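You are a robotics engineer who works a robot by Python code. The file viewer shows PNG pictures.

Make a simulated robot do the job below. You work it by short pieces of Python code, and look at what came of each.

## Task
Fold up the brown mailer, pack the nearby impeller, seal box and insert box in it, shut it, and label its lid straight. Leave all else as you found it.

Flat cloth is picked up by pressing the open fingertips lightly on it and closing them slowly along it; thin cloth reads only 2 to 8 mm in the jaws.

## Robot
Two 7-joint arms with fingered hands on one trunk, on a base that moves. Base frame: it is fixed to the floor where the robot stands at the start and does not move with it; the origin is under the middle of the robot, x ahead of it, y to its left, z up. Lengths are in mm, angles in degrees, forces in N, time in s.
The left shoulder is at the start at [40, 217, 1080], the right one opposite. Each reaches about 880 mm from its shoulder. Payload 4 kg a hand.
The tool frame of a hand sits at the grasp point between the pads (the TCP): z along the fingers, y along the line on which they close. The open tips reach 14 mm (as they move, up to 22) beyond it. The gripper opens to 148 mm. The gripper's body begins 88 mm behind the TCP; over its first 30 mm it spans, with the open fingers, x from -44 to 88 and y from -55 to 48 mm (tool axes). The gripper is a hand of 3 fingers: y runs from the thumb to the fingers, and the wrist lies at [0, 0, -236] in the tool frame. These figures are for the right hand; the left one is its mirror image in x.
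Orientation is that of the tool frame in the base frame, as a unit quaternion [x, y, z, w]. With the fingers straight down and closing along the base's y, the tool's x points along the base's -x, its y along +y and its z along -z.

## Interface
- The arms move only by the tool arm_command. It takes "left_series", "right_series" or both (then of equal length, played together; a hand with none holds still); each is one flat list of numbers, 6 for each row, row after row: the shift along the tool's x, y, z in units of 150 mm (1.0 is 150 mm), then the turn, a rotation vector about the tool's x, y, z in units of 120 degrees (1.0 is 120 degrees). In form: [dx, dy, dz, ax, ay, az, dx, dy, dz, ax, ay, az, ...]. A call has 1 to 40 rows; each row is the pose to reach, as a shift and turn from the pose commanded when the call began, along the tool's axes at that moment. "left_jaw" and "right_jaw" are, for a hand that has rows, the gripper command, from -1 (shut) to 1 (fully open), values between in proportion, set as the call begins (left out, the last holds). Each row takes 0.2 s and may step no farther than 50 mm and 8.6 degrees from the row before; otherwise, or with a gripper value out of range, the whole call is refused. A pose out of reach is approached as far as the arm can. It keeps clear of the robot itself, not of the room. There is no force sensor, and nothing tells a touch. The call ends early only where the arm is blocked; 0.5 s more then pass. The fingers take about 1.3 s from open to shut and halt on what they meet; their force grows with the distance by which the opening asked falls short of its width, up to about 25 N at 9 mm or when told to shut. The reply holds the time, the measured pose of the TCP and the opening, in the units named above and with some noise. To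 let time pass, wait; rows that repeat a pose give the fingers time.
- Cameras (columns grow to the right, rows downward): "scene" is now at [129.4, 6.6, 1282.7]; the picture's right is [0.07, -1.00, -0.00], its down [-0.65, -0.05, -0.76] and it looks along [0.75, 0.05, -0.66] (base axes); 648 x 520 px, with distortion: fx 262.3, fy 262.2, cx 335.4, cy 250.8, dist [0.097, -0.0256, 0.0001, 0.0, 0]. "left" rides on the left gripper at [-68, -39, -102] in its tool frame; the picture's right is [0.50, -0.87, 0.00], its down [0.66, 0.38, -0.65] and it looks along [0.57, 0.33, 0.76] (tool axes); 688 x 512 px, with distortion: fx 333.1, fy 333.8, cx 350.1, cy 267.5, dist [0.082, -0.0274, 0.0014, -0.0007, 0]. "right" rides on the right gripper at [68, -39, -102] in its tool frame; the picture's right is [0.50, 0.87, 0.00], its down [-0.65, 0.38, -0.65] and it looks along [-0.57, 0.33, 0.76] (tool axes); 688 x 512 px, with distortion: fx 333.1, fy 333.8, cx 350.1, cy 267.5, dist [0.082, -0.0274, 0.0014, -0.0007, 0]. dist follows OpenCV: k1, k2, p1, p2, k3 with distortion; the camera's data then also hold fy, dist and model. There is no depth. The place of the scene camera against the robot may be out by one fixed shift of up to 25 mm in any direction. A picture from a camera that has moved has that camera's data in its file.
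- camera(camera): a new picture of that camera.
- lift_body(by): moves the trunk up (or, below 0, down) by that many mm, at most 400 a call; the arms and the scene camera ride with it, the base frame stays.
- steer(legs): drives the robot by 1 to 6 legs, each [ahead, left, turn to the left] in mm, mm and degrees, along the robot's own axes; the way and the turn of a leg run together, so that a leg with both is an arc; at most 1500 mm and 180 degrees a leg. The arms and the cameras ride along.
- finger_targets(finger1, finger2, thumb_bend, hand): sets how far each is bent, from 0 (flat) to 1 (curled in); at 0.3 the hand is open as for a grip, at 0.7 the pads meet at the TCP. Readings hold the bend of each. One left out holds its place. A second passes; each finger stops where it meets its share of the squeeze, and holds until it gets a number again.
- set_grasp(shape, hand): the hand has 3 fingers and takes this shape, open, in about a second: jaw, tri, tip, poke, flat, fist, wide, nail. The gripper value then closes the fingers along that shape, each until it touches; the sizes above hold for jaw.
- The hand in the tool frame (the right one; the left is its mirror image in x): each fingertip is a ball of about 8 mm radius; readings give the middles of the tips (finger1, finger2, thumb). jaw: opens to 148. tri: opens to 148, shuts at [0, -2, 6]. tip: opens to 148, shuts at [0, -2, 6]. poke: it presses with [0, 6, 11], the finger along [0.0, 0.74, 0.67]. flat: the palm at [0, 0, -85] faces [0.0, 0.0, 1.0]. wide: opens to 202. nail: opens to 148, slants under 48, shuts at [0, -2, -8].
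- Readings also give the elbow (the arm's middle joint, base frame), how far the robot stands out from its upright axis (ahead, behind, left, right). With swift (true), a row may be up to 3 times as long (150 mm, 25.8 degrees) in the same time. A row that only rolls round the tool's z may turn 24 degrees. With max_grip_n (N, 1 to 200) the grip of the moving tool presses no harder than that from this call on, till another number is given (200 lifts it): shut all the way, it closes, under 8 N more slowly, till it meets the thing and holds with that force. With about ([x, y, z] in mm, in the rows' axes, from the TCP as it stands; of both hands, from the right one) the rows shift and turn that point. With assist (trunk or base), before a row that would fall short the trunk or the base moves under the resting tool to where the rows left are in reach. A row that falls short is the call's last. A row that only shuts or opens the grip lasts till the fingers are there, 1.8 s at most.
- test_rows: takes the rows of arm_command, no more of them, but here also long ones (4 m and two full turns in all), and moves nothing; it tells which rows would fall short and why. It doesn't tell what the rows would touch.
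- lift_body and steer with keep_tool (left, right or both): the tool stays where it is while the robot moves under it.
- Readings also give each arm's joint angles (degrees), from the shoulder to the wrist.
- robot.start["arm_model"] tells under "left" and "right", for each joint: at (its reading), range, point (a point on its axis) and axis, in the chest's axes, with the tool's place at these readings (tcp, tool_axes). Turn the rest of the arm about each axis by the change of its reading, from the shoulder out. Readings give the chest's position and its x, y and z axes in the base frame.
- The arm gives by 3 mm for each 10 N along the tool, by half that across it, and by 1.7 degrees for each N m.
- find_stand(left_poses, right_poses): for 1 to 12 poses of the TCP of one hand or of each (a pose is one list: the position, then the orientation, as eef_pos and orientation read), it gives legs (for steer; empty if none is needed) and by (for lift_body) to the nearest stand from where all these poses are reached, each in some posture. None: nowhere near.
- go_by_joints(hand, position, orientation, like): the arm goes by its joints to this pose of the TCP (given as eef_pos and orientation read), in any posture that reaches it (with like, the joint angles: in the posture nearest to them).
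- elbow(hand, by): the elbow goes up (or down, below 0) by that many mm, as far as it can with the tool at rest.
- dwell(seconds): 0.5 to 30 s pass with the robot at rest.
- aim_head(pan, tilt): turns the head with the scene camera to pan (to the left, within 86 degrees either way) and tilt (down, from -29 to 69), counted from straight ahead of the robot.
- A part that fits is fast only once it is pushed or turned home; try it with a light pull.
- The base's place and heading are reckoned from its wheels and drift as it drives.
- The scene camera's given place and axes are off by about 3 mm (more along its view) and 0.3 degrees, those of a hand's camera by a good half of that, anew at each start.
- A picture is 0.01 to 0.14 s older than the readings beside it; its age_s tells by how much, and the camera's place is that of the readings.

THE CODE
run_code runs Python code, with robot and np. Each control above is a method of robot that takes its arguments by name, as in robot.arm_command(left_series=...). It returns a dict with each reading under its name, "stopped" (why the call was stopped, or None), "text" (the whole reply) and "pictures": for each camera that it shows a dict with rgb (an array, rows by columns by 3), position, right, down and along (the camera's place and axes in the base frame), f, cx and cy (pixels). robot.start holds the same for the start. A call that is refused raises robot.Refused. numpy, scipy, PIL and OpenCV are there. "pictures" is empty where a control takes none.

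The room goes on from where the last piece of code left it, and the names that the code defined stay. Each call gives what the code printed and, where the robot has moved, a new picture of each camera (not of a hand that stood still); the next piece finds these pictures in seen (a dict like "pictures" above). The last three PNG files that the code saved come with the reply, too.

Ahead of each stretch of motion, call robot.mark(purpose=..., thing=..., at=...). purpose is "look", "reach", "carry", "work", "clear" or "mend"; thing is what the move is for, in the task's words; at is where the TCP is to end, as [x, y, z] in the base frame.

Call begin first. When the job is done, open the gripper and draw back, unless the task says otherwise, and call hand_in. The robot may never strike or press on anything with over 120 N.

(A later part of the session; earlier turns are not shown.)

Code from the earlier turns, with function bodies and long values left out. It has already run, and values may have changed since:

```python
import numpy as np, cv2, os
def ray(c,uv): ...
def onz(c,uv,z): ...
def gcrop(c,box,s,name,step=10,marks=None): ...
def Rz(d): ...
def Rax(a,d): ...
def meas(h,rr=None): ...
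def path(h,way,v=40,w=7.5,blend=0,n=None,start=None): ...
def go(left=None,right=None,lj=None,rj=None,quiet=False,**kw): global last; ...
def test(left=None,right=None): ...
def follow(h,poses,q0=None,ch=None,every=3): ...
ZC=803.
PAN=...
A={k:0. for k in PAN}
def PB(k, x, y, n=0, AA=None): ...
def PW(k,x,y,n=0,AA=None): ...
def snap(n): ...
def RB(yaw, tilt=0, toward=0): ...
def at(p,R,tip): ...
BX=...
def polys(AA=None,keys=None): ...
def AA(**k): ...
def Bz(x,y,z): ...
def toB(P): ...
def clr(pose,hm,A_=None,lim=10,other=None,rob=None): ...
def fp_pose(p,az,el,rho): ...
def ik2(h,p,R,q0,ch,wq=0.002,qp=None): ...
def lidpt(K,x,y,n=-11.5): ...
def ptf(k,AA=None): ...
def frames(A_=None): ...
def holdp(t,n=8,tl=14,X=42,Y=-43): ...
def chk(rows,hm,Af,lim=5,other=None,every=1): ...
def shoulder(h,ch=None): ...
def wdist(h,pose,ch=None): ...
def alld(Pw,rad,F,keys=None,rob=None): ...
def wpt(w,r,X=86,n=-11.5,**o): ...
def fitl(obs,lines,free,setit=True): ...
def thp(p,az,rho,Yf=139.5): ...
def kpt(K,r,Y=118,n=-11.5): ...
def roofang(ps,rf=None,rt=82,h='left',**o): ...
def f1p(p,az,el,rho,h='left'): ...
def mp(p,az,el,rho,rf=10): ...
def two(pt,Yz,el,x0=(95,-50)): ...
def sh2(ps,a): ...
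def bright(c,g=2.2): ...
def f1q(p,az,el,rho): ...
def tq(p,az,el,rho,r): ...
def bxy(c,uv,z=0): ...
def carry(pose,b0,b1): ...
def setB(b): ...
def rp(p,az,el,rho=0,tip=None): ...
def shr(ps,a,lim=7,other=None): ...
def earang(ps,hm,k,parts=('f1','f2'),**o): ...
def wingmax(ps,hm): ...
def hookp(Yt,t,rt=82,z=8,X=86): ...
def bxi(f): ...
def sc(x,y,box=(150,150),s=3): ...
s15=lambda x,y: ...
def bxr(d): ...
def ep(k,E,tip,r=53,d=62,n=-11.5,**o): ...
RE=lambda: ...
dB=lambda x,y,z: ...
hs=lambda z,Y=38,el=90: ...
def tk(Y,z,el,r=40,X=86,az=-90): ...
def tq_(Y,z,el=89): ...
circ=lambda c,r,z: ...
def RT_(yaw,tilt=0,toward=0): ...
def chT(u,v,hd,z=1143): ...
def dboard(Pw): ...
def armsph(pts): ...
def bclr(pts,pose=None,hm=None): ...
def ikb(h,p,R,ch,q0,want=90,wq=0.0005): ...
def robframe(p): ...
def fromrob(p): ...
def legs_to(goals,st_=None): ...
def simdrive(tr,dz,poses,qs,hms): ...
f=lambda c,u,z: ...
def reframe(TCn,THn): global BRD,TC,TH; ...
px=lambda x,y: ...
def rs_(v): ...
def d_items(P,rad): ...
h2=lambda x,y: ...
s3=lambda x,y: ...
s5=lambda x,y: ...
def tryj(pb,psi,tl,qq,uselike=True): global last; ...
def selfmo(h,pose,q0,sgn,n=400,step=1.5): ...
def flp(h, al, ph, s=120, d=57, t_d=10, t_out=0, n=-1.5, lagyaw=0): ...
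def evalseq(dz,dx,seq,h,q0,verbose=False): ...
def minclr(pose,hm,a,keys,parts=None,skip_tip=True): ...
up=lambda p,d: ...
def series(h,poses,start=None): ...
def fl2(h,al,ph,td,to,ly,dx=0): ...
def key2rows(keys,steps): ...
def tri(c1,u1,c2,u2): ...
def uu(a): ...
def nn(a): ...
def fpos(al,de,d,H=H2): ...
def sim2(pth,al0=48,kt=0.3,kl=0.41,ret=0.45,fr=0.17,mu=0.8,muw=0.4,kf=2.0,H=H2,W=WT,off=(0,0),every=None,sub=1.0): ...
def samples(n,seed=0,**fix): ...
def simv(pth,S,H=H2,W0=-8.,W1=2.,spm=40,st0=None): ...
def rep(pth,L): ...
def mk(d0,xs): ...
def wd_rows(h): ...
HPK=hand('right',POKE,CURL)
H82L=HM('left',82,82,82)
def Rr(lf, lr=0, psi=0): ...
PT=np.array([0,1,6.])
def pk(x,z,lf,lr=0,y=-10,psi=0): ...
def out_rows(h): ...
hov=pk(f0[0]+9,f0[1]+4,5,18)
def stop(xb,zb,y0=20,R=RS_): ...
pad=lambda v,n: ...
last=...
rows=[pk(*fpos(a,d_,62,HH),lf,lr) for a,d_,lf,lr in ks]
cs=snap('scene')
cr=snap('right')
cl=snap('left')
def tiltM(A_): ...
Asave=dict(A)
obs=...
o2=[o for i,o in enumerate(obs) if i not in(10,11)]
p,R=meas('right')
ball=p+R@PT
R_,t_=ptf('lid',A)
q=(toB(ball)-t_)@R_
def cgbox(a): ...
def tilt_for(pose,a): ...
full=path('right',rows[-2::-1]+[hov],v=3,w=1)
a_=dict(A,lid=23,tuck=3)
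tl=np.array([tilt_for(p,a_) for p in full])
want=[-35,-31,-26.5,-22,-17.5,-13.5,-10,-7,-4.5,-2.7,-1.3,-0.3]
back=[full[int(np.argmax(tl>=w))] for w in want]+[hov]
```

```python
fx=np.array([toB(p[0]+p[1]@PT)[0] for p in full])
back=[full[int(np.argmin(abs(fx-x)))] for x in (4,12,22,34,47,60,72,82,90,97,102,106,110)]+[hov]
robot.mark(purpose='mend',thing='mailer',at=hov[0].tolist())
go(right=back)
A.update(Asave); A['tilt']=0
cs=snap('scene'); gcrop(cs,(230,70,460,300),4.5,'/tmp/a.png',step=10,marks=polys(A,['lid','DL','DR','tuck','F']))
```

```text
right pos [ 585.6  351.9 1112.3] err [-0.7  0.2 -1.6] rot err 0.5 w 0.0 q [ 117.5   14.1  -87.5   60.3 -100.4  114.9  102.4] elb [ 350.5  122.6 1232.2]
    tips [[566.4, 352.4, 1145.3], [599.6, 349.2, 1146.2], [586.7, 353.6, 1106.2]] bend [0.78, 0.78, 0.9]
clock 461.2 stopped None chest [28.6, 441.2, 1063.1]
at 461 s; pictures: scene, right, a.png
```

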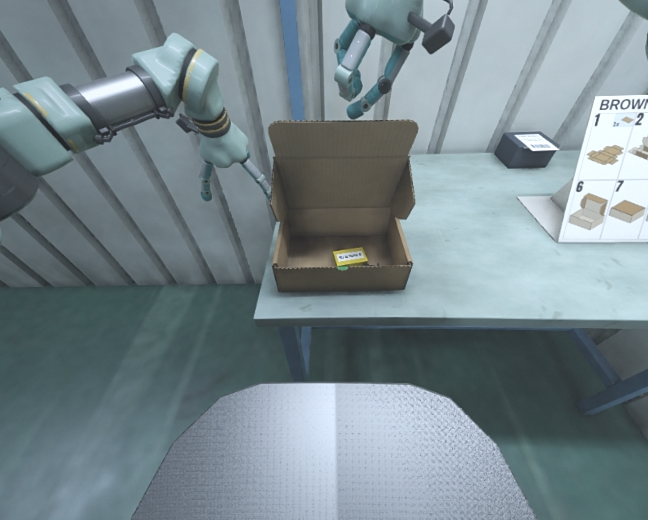

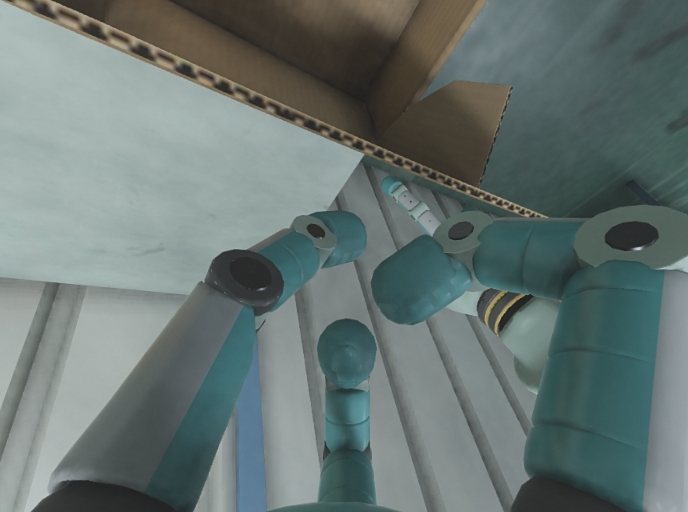

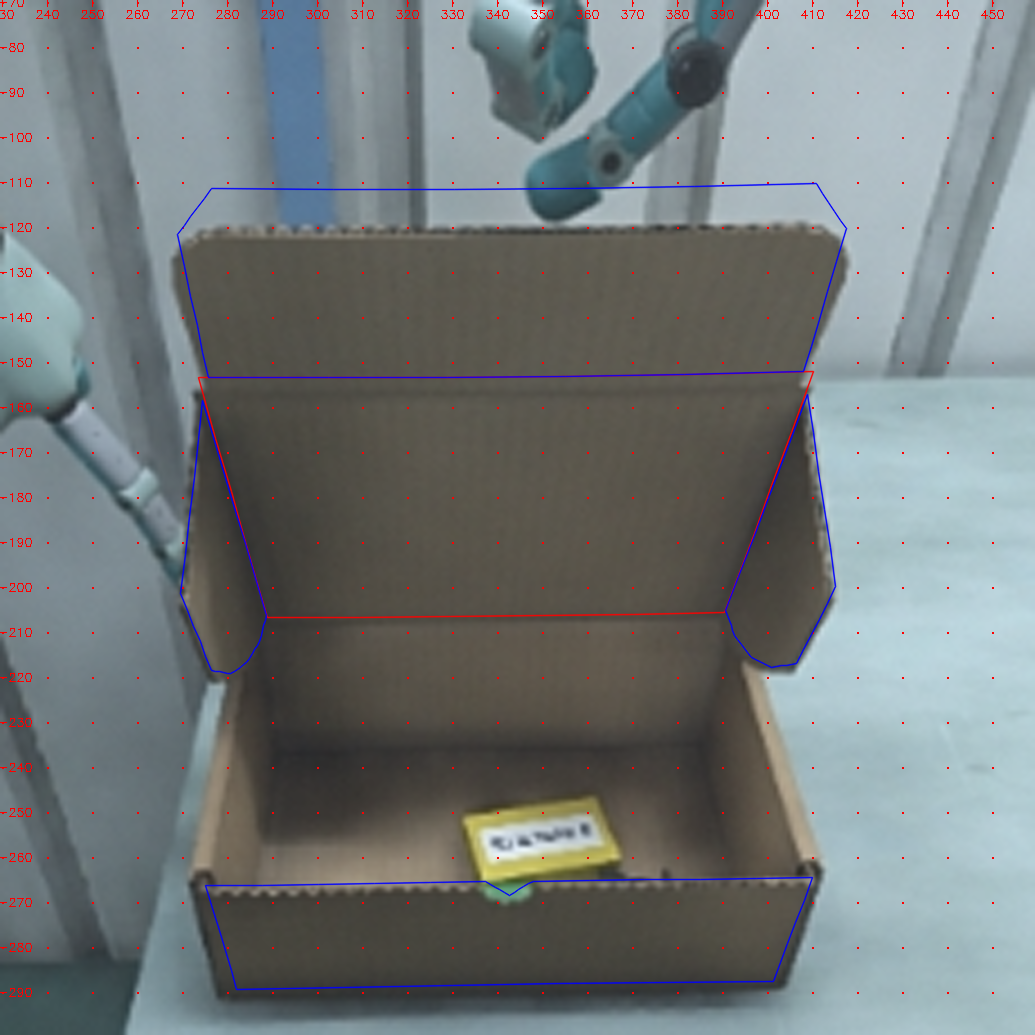

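```python
cs_t=obs[0][0]
Atilt=AA(tilt=-38.2)
def onbase(c,uv,z,a):
    R_,t_=ptf('base',a); o_,d=ray(c,uv); o_=(toB(o_)-t_)@R_; d=(d@Rz(BX['a']))@R_; return np.round(o_+d*(z-o_[2])/d[2],1)
print('hub',onbase(cs_t,(374.3,273),26,Atilt),'seal',[onbase(cs_t,uv,12.5,Atilt).tolist() for uv in((307,264.5),(349,264.2),(349.5,288.5),(306.5,289))],'insert',[onbase(cs_t,uv,14.5,Atilt).tolist() for uv in((333.5,242.5),(366,236.5),(370.5,257.5),(337.5,263.5))])
cr=snap('right'); cl=snap('left'); cs=snap('scene')
ob=[(cs,(272.5,156.5),'lid',422,118.3,-1.5),(cs,(409,155.5),'lid',422,-118.3,-1.5),(cs,(268,127),'tuck',485,111.4,-1.5),(cs,(417.5,126),'tuck',485,-111.4,-1.5),(cs,(275,267),'F',-83,124.7,-1.5),(cs,(409.5,265.5),'F',-83,-124.7,-1.5),
    (cr,(511,88),'DL',388,193.26,-1.5),(cr,(457,81),'DL',330,193.26,-1.5),(cr,(367,105),'base',171.5,123,0),(cl,(305,325),'base',171.5,131,-3)]
fitl(ob,[],['x','y','a','lid','tuck','DL']); A['DR']=A['DL']; print('alpha',180-A['K']-A['lid'])
```

```text
hub [ 31.7 -65.3  26. ] seal [[51.5, 71.4, 12.5], [50.9, -15.6, 12.5], [1.0, -15.6, 12.5], [1.4, 72.5, 12.5]] insert [[96.5, 16.0, 14.5], [108.3, -52.2, 14.5], [64.1, -60.3, 14.5], [52.5, 8.3, 14.5]]
o [473.3 376.4   0. ] T [  58.2 -159.8] a -5.4 {'lid': 24, 'tuck': 3, 'DL': 88} res [1.4 2.4 0.8 0.4 1.6 0.5 3.  2.2 6.9 5.3] []
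alpha 66.88472972517492
at 461 s; pictures: none, as the robot has not moved
```

```python
TH_=np.array([0,-82,6.]); FL_=np.array([71,41,6.])
def lth(x,y,z,lb=14): return at(Bz(x,y,z),RB(90,lb,0),TH_)
def sqz(h,al,ph,s=130,d=33,off=0):
    k='DL' if h=='left' else 'DR'; sy=1 if h=='left' else -1
    a=AA(lid=180-A['K']-al,DL=ph,DR=ph); P=PW(k,256+s,sy*(118.32+d),-1.5-1.5-8-off,a)
    if h=='right': return at(P,Rr(5,55),PT),a
    return at(P,RB(90,22,115),FL_),a
AL=180-A['K']-A['lid']
rw,_=sqz('right',AL,85,off=16)
PRw=path('right',[pk(122,305,5,25,y=-130),pk(112,262,5,42,y=-172),rw],v=30,blend=50)
hovL=lth(10,-65,72)
PLn=path('left',[(Bz(130,262,135),RB(90,12,170)),(Bz(-35,215,150),RB(90,5,0)),lth(8,40,125),lth(8,-55,108),hovL],v=42,blend=50)
print(len(PLn),len(PRw))
print('R'); chk(PRw,HPK,A,lim=12); print('L'); chk(PLn+[lth(10,-65,45),lth(11,-65,28),lth(38,-65,28,10),lth(30,28,19,8),lth(54,28,19,4)],H82L,A,lim=12)
t=test(left=PLn+[lth(11,-65,28),lth(38,-65,28,10),lth(30,28,19,8),lth(54,28,19,4)],right=PRw)
follow('left',PLn,every=3); follow('right',PRw,every=3)
```

```text
14 9
R
L
  13 thumb12-F 9
  14 thumb12-F 7
  15 thumb12-F 6
  17 thumb12-base 11
  18 thumb12-base 11
every row is in reach
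left fingertips at the last pose, as now bent (base frame): [[413.0, 480.0, 828.0], [401.0, 339.0, 828.0], [529.0, 398.0, 820.0]]
right fingertips at the last pose, as now bent (base frame): [[530.0, 195.0, 1021.0], [562.0, 192.0, 1023.0], [551.0, 220.0, 993.0]]
0 [697.3 597.9 922.9] q [  99.   34.  -90.   75. -127.  101.   12.] e 0 0 elb [ 423.  794. 1112.] wr [ 628.  608. 1148.]
3 [577.4 615.6 942.5] q [ 104.   44.  -90.   97. -121.  114.   17.] e 0 0 elb [ 391.  849. 1131.] wr [ 550.  624. 1176.]
6 [461.4 577.7 952.4] q [ 105.   41.  -87.  111. -113.  124.   30.] e 0 0 elb [ 396.  838. 1140.] wr [ 482.  576. 1187.]
9 [418.9 461.1 953.4] q [ 101.   23.  -82.  105. -108.  125.   43.] e 0 0 elb [ 440.  730. 1133.] wr [ 468.  457. 1184.]
12 [399.9 341.2 931.6] q [  98.    5.  -82.   92. -110.  122.   49.] e 0 0 elb [ 449.  612. 1116.] wr [ 457.  336. 1160.]
13 [399.3 318.2 900.7] q [  95.    1.  -84.   89. -112.  119.   50.] e 0 0 elb [ 448.  590. 1095.] wr [ 456.  313. 1129.]
0 [ 585.3  324.3 1113.7] q [ 117.   18.  -87.   61. -100.  115.   99.] e 0 0 elb [ 345.  104. 1226.] wr [ 558.  248. 1335.]
3 [ 580.4  242.9 1107.2] q [114.  29. -86.  64. -97. 114.  92.] e 0 0 elb [ 321.   35. 1201.] wr [ 552.  141. 1318.]
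6 [ 563.7  200.5 1049. ] q [ 98.  44. -74.  75. -86. 101.  92.] e 0 0 elb [ 287.  -42. 1110.] wr [ 533.   36. 1215.]
8 [552.2 214.6 997.7] q [ 85.  49. -67.  82. -78.  89.  93.] e 0 0 elb [ 269.  -61. 1051.] wr [ 522.   24. 1132.]
at 461 s; pictures: scene
```

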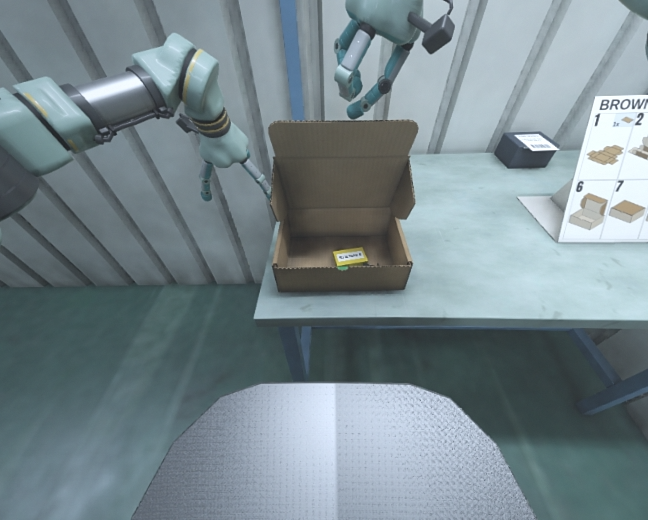

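```python
robot.mark(purpose='mend',thing='impeller (slid against the front wall)',at=lth(11,-65,28)[0].tolist())
go(left=PLn,right=PRw)
cl=seen['left'] if False else snap('left')
mk_=polys(A,['F','IL','IR','base'])+[(circ(Bz(32,-65,0),33.5,ZC+3),(0,255,0)),(circ(Bz(32,-65,0),11,ZC+26),(0,255,0)),(np.array([Bz(x,y,12.5) for x,y in[(1,-16),(51,-16),(51,72),(1,72),(1,-16)]]),(0,255,0))]
gcrop(cl,(0,0,688,512),2,'/tmp/a.png',step=20,marks=mk_)
```

```text
left pos [400.3 317.4 898.5] err [ 1.  -0.8 -2.2] rot err 0.4 w 146.8 q [  95.     1.9  -83.8   90.5 -111.4  118.2   52.2] elb [ 447.   593.2 1095.5]
    tips [[366.4, 391.9, 902.5], [352.5, 250.0, 902.4], [478.5, 310.5, 873.1]] bend [0.3, 0.3, 0.31]
right pos [551.4 216.5 996.6] err [-0.8  1.9 -1.1] rot err 0.4 w 0.0 q [ 84.8  49.2 -67.4  84.1 -77.3  87.8  94.7] elb [ 264.8  -65.9 1049.5]
    tips [[530.7, 196.5, 1021.7], [564.1, 194.3, 1023.1], [552.6, 221.5, 992.8]] bend [0.78, 0.78, 0.9]
clock 465.5 stopped None chest [28.7, 440.3, 1062.1]
at 465 s; pictures: scene, right, left, a.png
```

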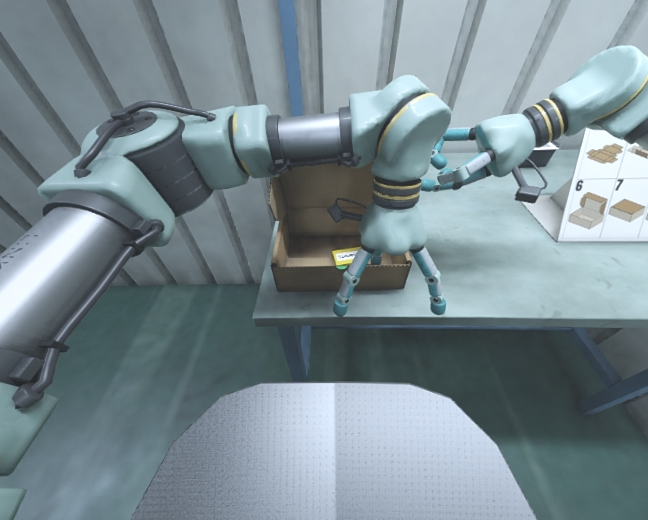

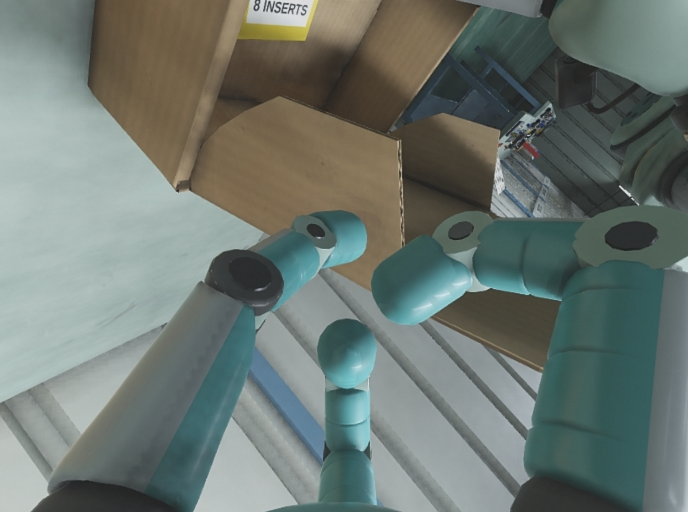

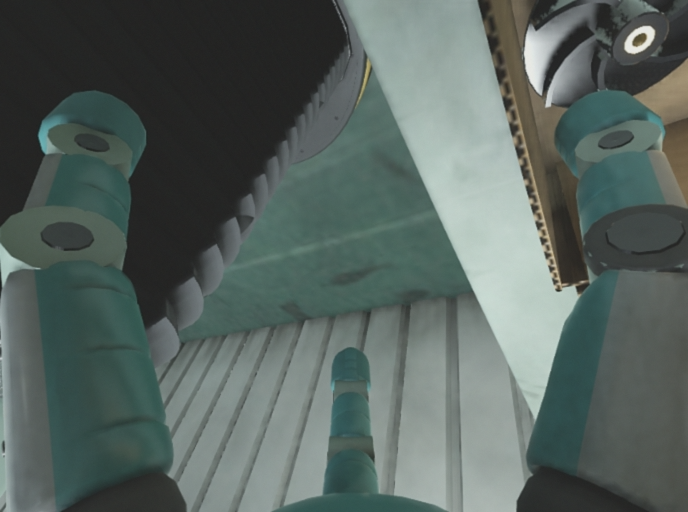

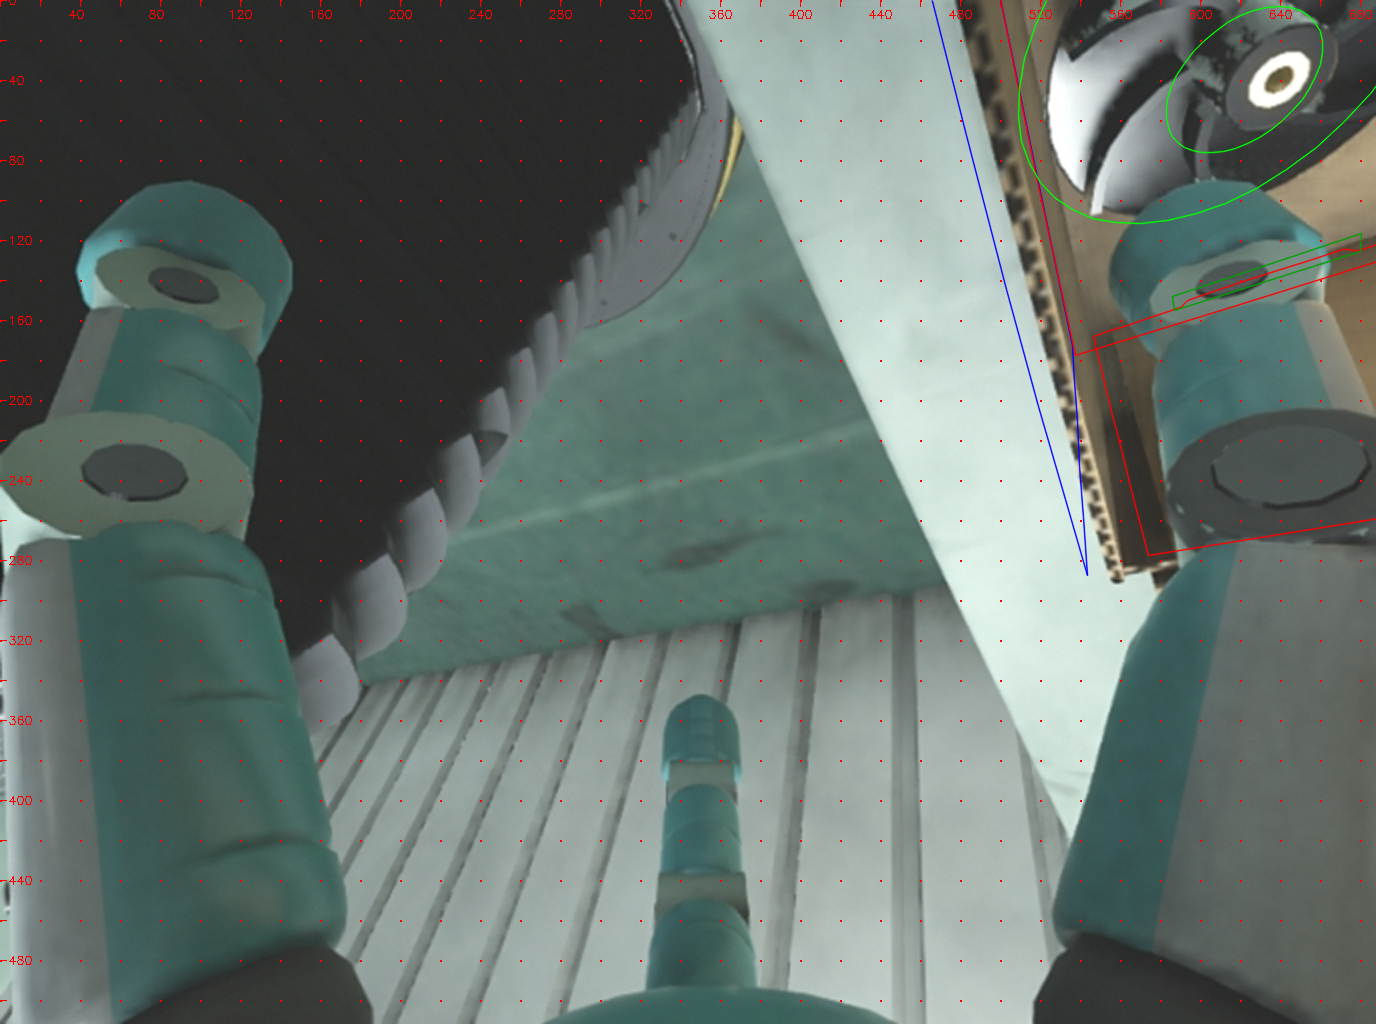

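```python
cr=seen['right']
ob=[(cl,(559,289),'F',-83,-124.7,-1.5),(cr,(400,140),'DR',388,-193.26,-1.5),(cr,(279,96),'DR',330,-193.26,-1.5),(cr,(88,85),'base',172.5,-130.5,-3),(cr,(186,191),'K',256,-124.7,-3),(cr,(499,129),'DL',388,193.26,-1.5),(cr,(443,113),'DL',330,193.26,-1.5)]
fitl(ob,[(cl,(486,0),'F',(-83,-124,-1.5),(-83,0,-1.5))],['x','y','a','lid','DL','DR'])
print('alpha',180-A['K']-A['lid'],'hub',bxy(cl,(639,39),26),[bxy(cl,uv,26) for uv in((612,45),(668,28))],'ball',toB(meas('left')[0]+meas('left')[1]@TH_))
gcrop(cr,(40,0,560,300),2.6,'/tmp/a.png',step=20,marks=polys(A,['DR','DL','OR','lid']))
```

```text
o [476.7 377.7   0. ] T [  61.4 -158.2] a -5.0 {'lid': 25, 'DL': 98, 'DR': 78} res [3.6 0.5 0.3 3.3 2.3 0.9 0.7] [-2.]
alpha 66.59621785646995 hub [ 33.4 -68.8  26. ] [array([ 25.9, -66.7,  26. ]), array([ 41.1, -69.4,  26. ])] ball [  7.4 -67.1  70.3]
at 465 s; pictures: a.png
```

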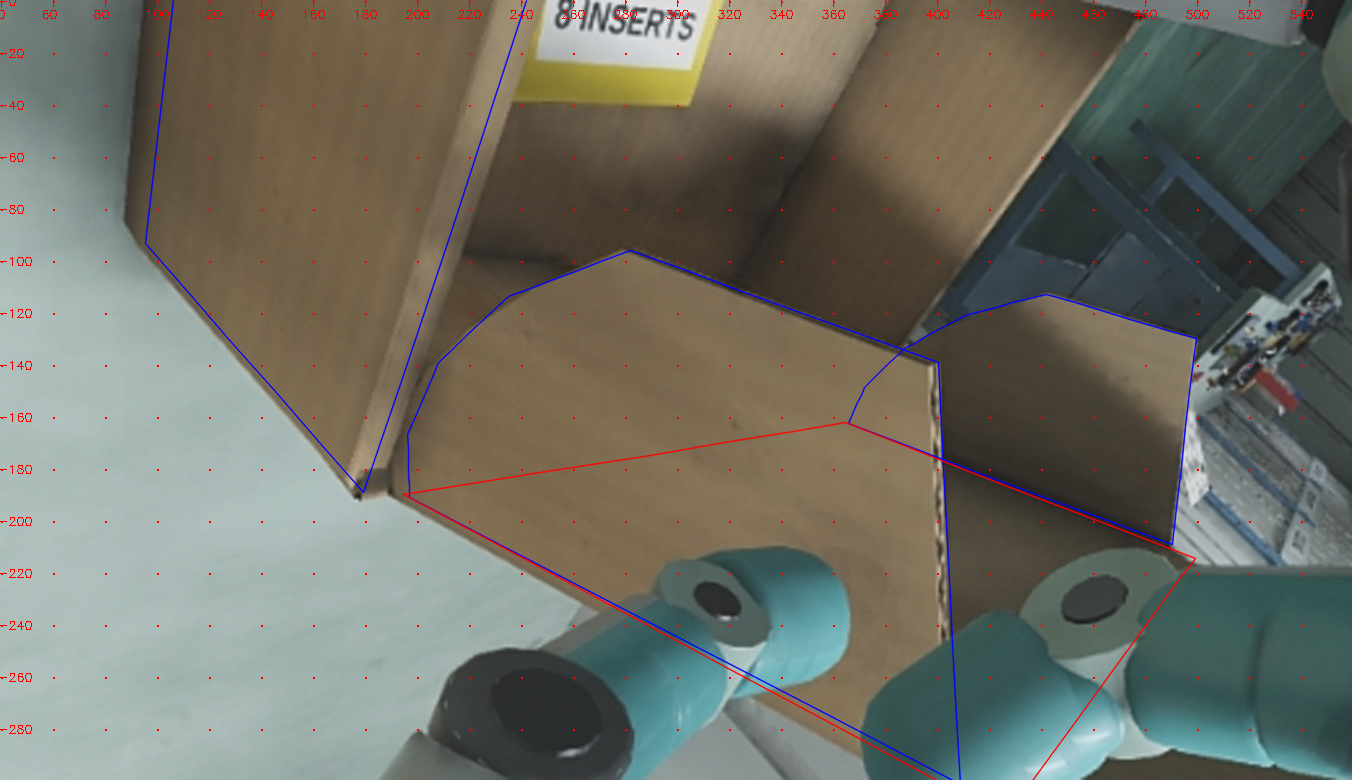

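```python
A['DL']=A['DR']=84.5
fitl(ob,[(cl,(486,0),'F',(-83,-124,-1.5),(-83,0,-1.5))],['x','y','a','lid'])
hub=toB(onz(cl,(639,39),ZC+26)); print(hub)
hx,hy=hub[:2]; ez=2.0
rows=[lth(hx-22,hy,55+ez),lth(hx-21,hy,38+ez),lth(hx-20.5,hy,29+ez),lth(hx-16,hy,28.5+ez),lth(hx-8,hy,28.5+ez,13),lth(hx+1,hy,28.5+ez,12),lth(hx+8,hy,28.5+ez,11),lth(hx+7,hy+2,38+ez,11),lth(34,hy+25,48,10),lth(30,0,46,9),lth(28,22,36,8),lth(28,26,27,8)]
chk(rows,H82L,A,lim=7)
robot.mark(purpose='mend',thing='impeller (slid against the front wall)',at=rows[6][0].tolist())
go(left=rows); print('ball',toB(meas('left')[0]+meas('left')[1]@TH_))
cl=snap('left'); mk_=polys(A,['F'])+[(np.array([Bz(x,y,12.5) for x,y in[(1,-16),(51,-16),(51,72),(1,72),(1,-16)]]),(0,255,0))]
gcrop(cl,(400,0,688,400),3,'/tmp/a.png',step=20,marks=mk_)
```

```text
o [478.3 376.1   0. ] T [  63.2 -159.6] a -5.0 {'lid': 25} res [1.9 2.3 3.8 5.2 4.5 1.5 2.3] [-0.3]
[ 31.7 -67.3  26. ]
  1 thumb12-F 7
  2 thumb12-F 6
left pos [427.4 407.1 845.8] err [-0.9  0.6 -1.6] rot err 0.3 w 146.7 q [  90.5   16.3  -87.4  105.5 -118.3  112.9   54.4] elb [ 449.9  685.9 1069. ]
    tips [[392.8, 481.4, 845.7], [379.9, 339.4, 845.3], [507.9, 400.7, 828.7]] bend [0.3, 0.3, 0.31]
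clock 468.4 stopped None chest [28.6, 440.4, 1065.2]
ball [27.1 26.6 25.8]
at 468 s; pictures: scene, left, a.png
```

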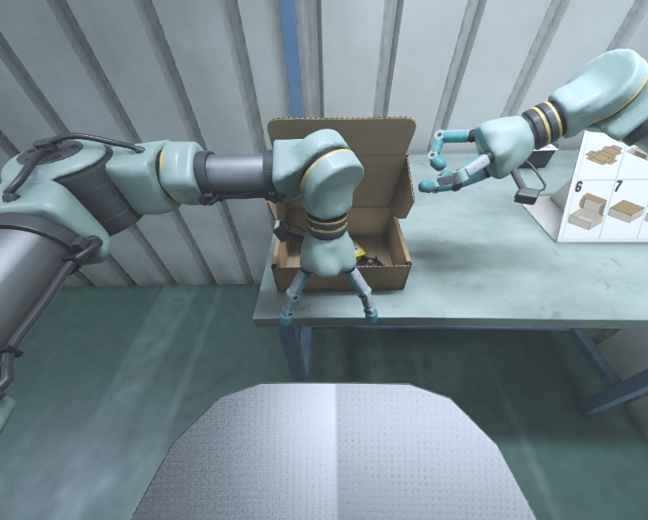

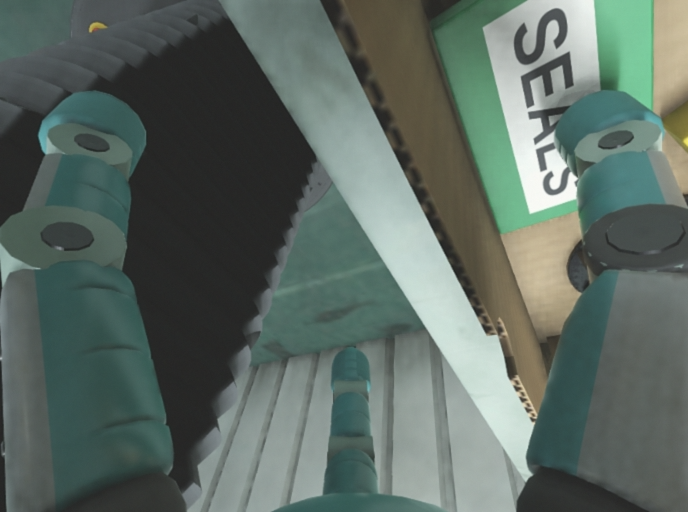

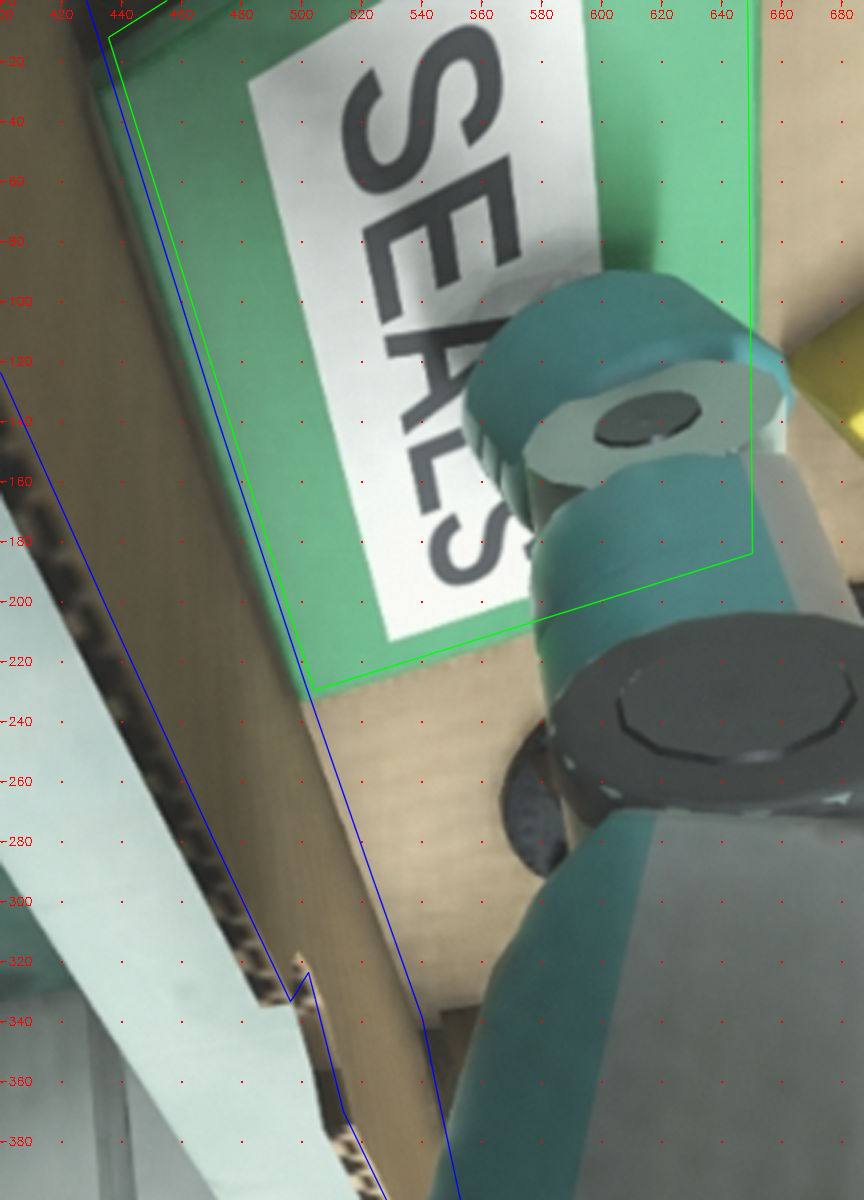

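```python
print([bxy(cl,uv,12.5) for uv in((433,30),(500,233),(653,60),(566,275))])
z0=21.0
rows=[lth(28,26,23,8),lth(28.5,26,z0,8),lth(33,26,z0,7.5),lth(40,26,z0,6.5),lth(47,26,z0,5.5),lth(53,26,z0,5),lth(53,26,z0+9,5)]
robot.mark(purpose='mend',thing='seal box (slid against the front wall)',at=rows[5][0].tolist())
go(left=rows); print('ball',toB(meas('left')[0]+meas('left')[1]@TH_))
cl=snap('left'); mk_=polys(A,['F'])+[(np.array([Bz(x,y,12.5) for x,y in[(1,-16),(51,-16),(51,72),(1,72),(1,-16)]]),(0,255,0))]
gcrop(cl,(300,0,688,440),2.5,'/tmp/a.png',step=20,marks=mk_)
```

```text
[array([-1.1, 68.3, 12.5]), array([ -1.1, -17.2,  12.5]), array([51.5, 29.7, 12.5]), array([ 19.6, -55.1,  12.5])]
left pos [452.4 403.  842.9] err [-0.1 -1.4 -3.2] rot err 0.2 w 147.8 q [  91.3   16.2  -88.7  102.8 -119.9  111.5   52.3] elb [ 455.1  685.  1075.4]
    tips [[417.7, 477.3, 840.9], [405.1, 335.2, 840.4], [533.4, 396.5, 828.3]] bend [0.3, 0.3, 0.3]
clock 470.4 stopped None chest [28.4, 440.4, 1065.2]
ball [53.1 24.8 26.7]
at 470 s; pictures: scene, left, a.png
```

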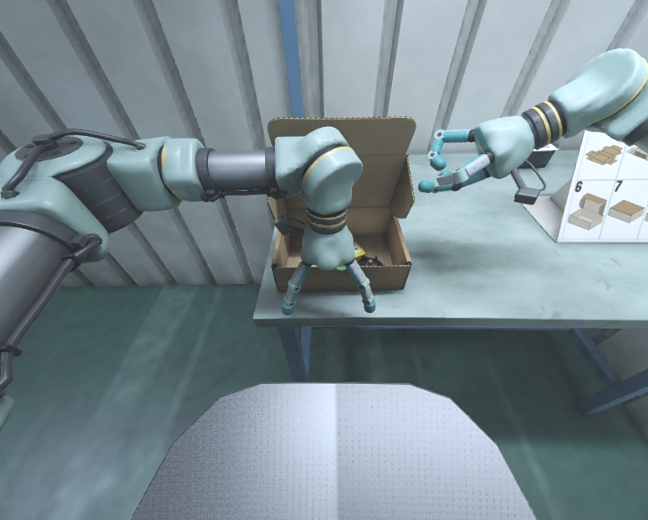

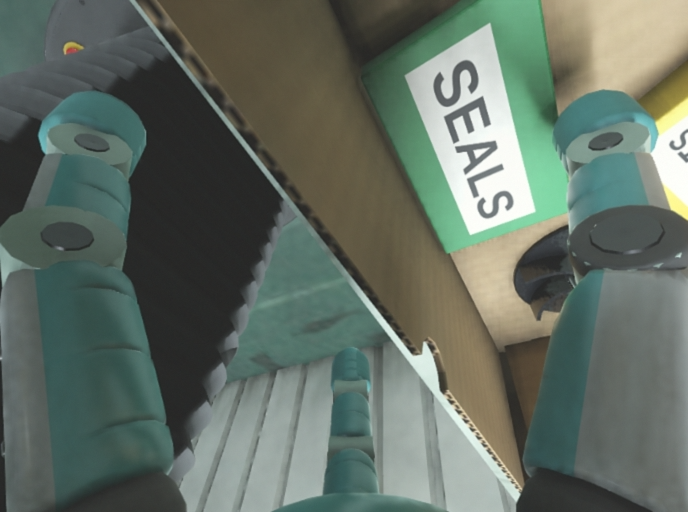

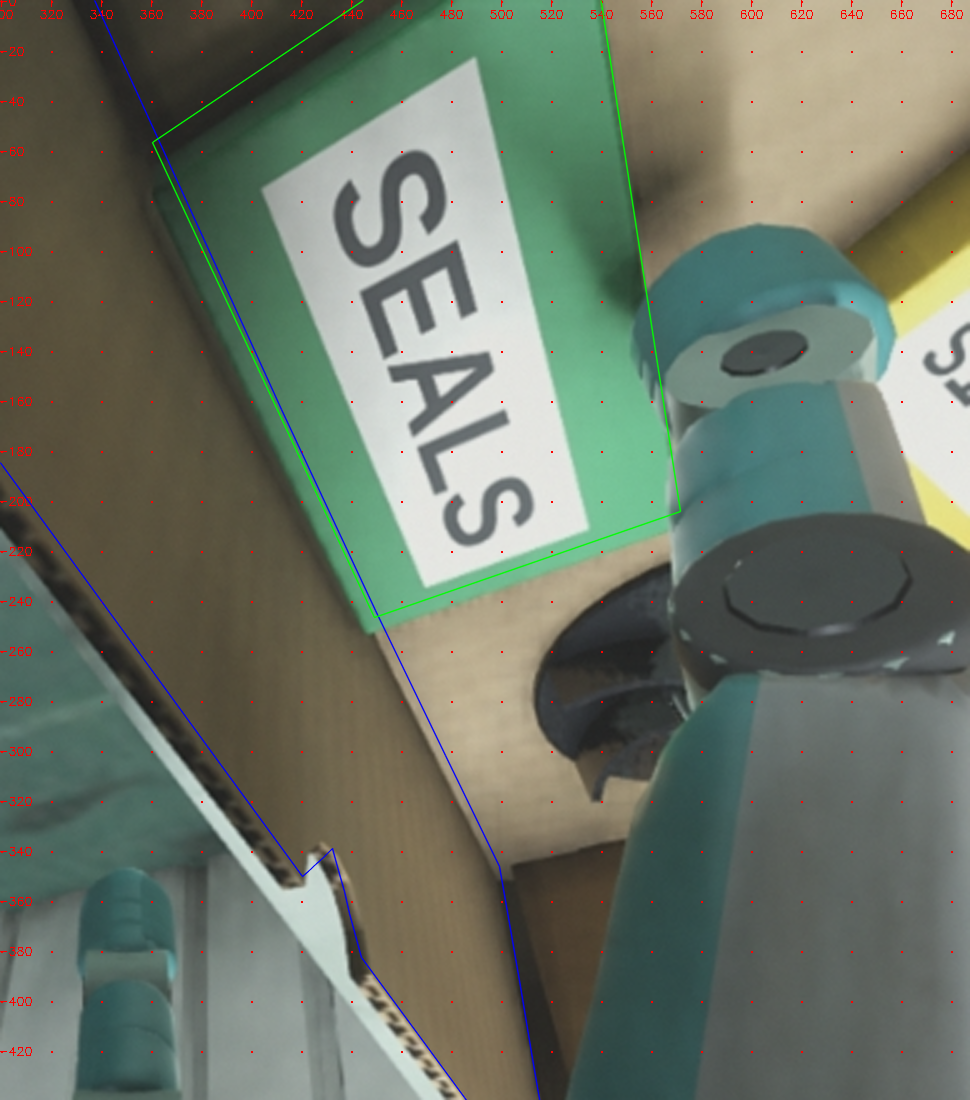

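```python
sealP=np.array([Bz(x,y,12.5) for x,y in[(-1,-17),(51,-17),(51,68.5),(-1,68.5),(-1,-17)]])
zc=12.3
rows=[lth(42,0,34,9),lth(24,-26,34,14),lth(11,-33,27,19),lth(9.5,-33,16,20),lth(9.5,-31,zc,20),lth(10,-24,zc,20),lth(13,-14,zc,19.5),lth(16.3,-3,zc,19),lth(19,6,zc,18.5),lth(20.3,10,zc,18),lth(20,5,zc+3,18),lth(20,4,30,17)]
chk(rows,H82L,A,lim=6)
t=test(left=rows)
robot.mark(purpose='mend',thing='seal box (slid against the front wall)',at=rows[9][0].tolist())
go(left=rows); print('ball',toB(meas('left')[0]+meas('left')[1]@TH_))
cl=snap('left'); mk_=polys(A,['F'])+[(sealP,(0,255,0))]
gcrop(cl,(300,0,688,440),2.5,'/tmp/a.png',step=20,marks=mk_)
```

```text
2 thumb12-F 6, palm9-tuck 1
  3 thumb12-F 3, palm9-tuck 2
  4 thumb12-base 4, thumb12-F 3, palm9-tuck 4
  5 thumb12-base 4, thumb12-F 3, palm9-tuck 3
  6 thumb12-base 4, palm9-tuck 3
  7 thumb12-base 4, palm9-tuck 2
  8 thumb12-base 4, palm9-tuck 1
  9 thumb12-base 4, palm9-tuck 2
  10 palm9-tuck 1
  11 palm9-tuck 0
every row is in reach
left fingertips at the last pose, as now bent (base frame): [[387.0, 458.0, 866.0], [375.0, 316.0, 867.0], [498.0, 377.0, 830.0]]
left pos [420.6 383.2 862. ] err [-1.6 -1.8 -0.7] rot err 0.4 w 146.8 q [  90.7   12.1  -86.    95.8 -111.5  116.8   47.8] elb [ 454.1  655.2 1069. ]
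    tips [[386.5, 457.5, 868.0], [373.5, 315.5, 868.1], [496.8, 376.9, 833.7]] bend [0.3, 0.3, 0.31]
clock 473.3 stopped None chest [28.2, 440.1, 1061.5]
ball [18.8  2.1 29.8]
at 473 s; pictures: scene, left, a.png
```

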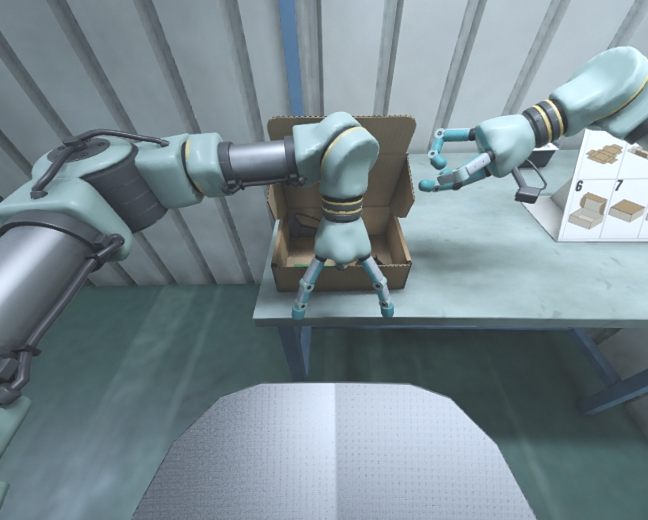

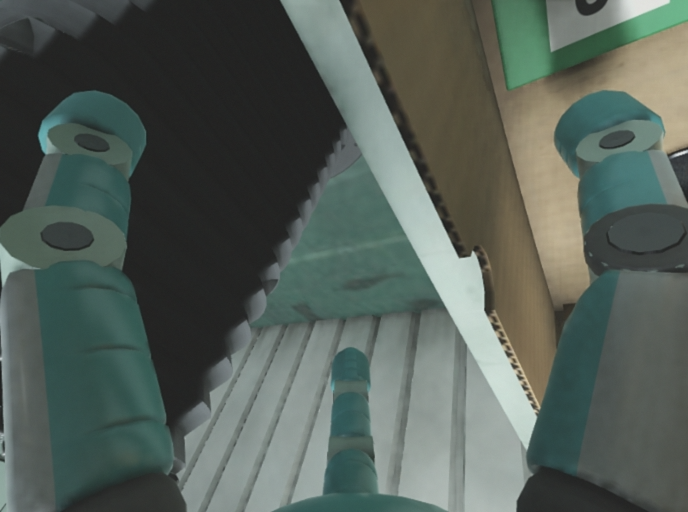

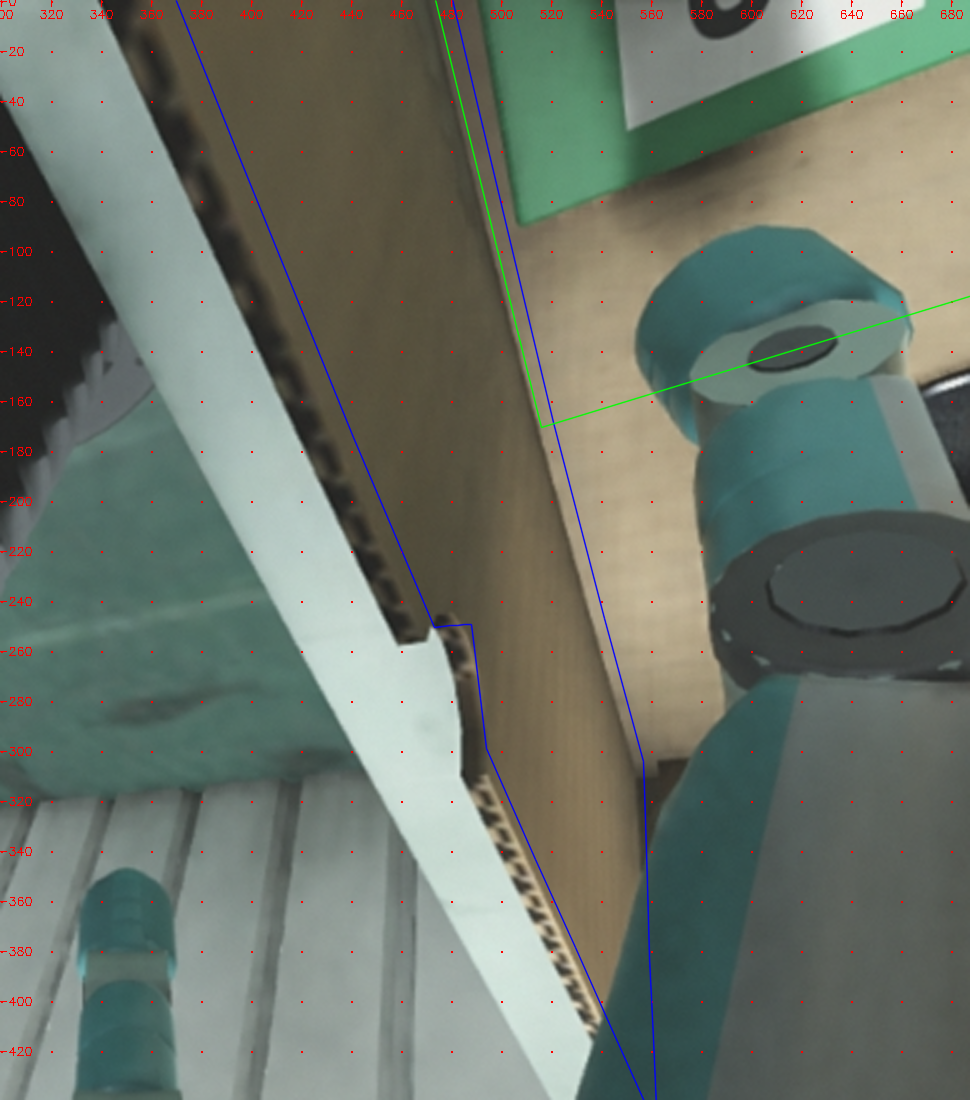

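```python
print('seal',[bxy(cl,uv,12.5).tolist() for uv in((508,89),(493,0),(686,20))],'floor line',[bxy(cl,uv,0).tolist() for uv in((490,70),(520,185),(553,300))])
cr=snap('right'); cs=snap('scene')
gcrop(cr,(40,0,560,300),2.6,'/tmp/a.png',step=20,marks=polys(A,['DR','DL','OR','lid']))
gcrop(cs,(230,70,460,330),4,'/tmp/b.png',step=10,marks=polys(A,['lid','DL','DR','tuck','F']))
```

```text
seal [[2.5, 15.4, 12.5], [3.7, 41.7, 12.5], [46.2, 13.3, 12.5]] floor line [[-2.2, 19.6, 0.0], [-2.0, -33.2, 0.0], [-1.4, -120.5, 0.0]]
at 473 s; pictures: a.png, b.png
```

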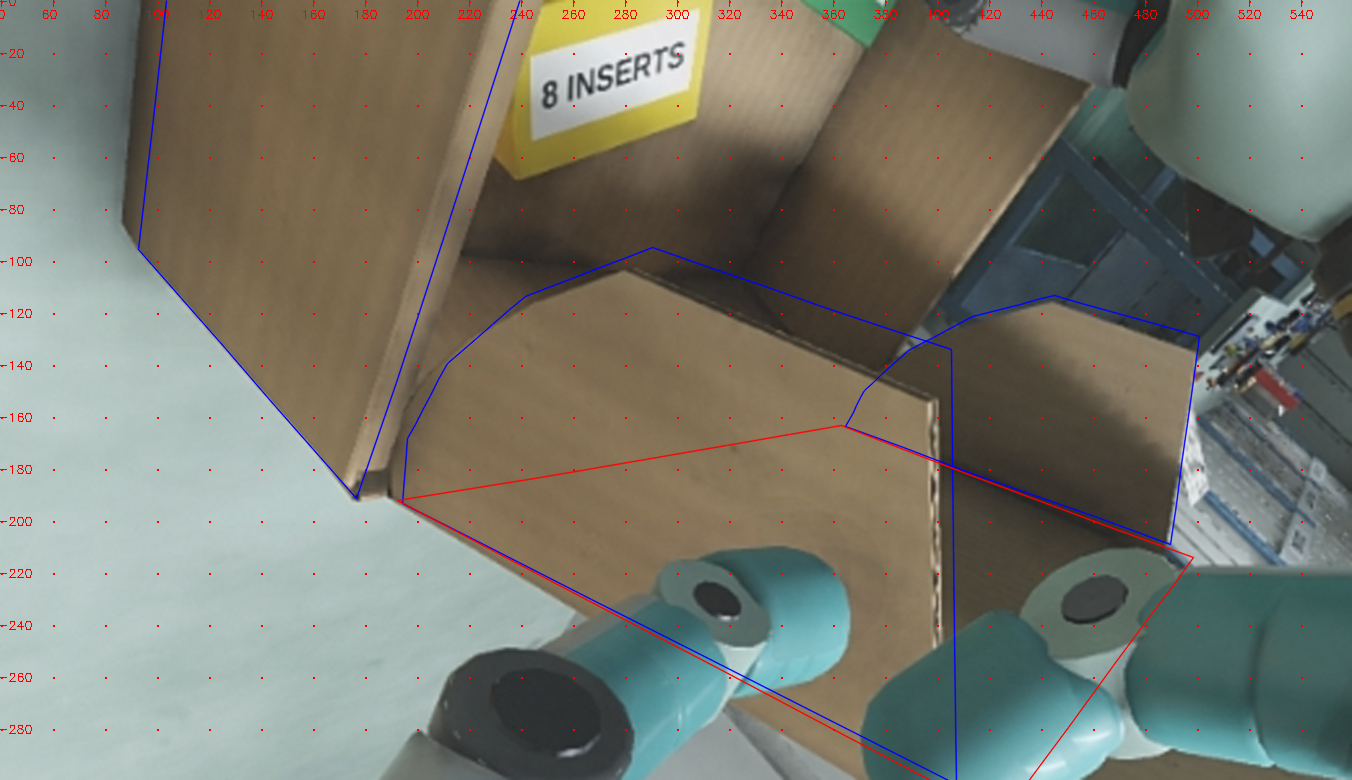

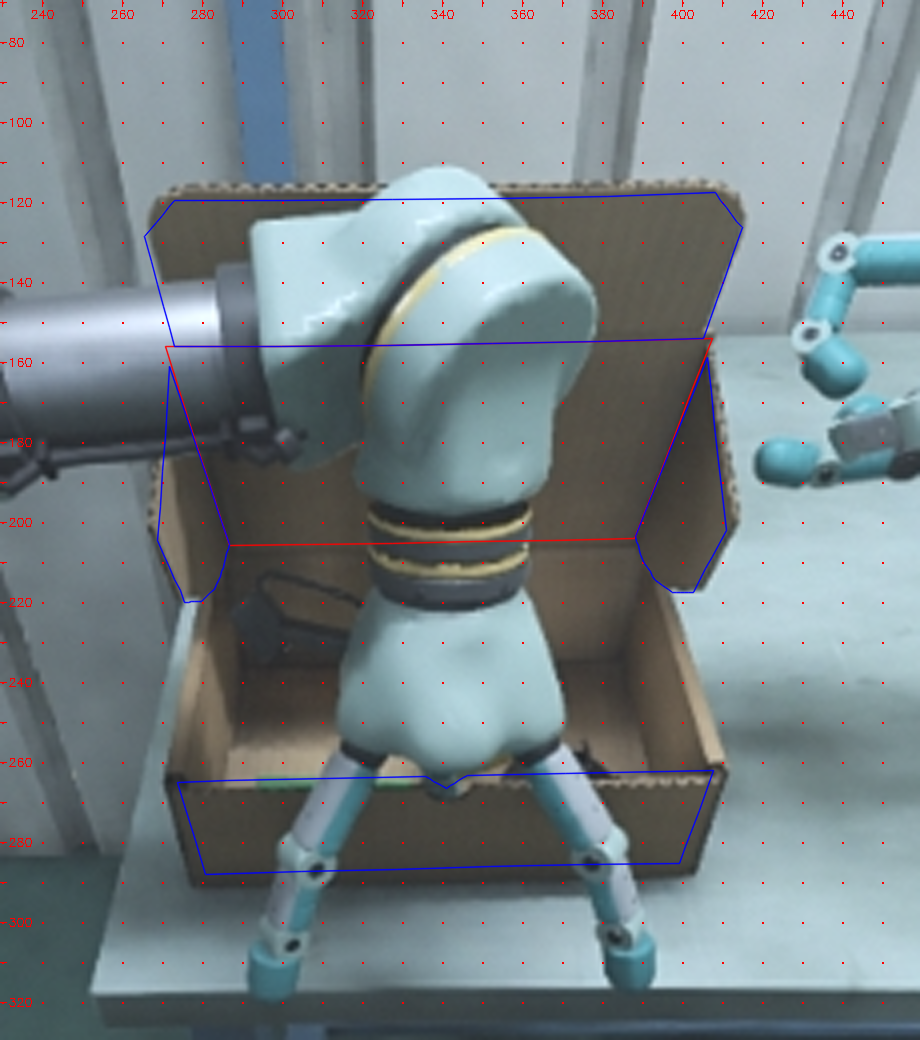

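```python
A['lid']=23.3
z0=16.5
rows=[lth(24,30,33,12),lth(29,54,29,8),lth(29,57,21,7),lth(29,57,z0,7),lth(33,57,z0,6.5),lth(39,57,z0,6),lth(45,57,z0,5.5)]
s_=[clr(p,H82L,A,lim=7) for p in rows]; print(s_)
if not any('tuck' in x or 'lid' in x or '-F' in x for x in s_):
    robot.mark(purpose='mend',thing='seal box (slid against the front wall)',at=rows[-1][0].tolist())
    go(left=rows); print('ball',toB(meas('left')[0]+meas('left')[1]@TH_),last['left_fingertips'])
    sealP=np.array([Bz(x,y,12.5) for x,y in[(2.5,15.4),(54.5,13),(58.4,98.5),(6.4,100.9),(2.5,15.4)]])
    cl=snap('left'); mk_=polys(A,['F'])+[(sealP,(0,255,0))]
    gcrop(cl,(300,0,688,440),2.5,'/tmp/a.png',step=20,marks=mk_)
```

```text
['', '', '', '', '', '', '']
left pos [445.2 436.1 835. ] err [-2.1  0.1  1.7] rot err 1.4 w 146.8 q [  90.4   21.3  -88.8  108.8 -121.3  110.9   53.3] elb [ 448.9  713.4 1067.4]
    tips [[410.9, 510.5, 831.9], [397.7, 368.5, 832.3], [525.7, 429.3, 823.9]] bend [0.3, 0.3, 0.3]
clock 475.3 stopped None chest [26.2, 440.7, 1062.1]
ball [43.2 56.8 20.1] [[-71.1, 40.4, 5.7], [71.5, 41.1, 6.0], [-0.3, -81.4, 5.3]]
at 475 s; pictures: scene, left, a.png
```

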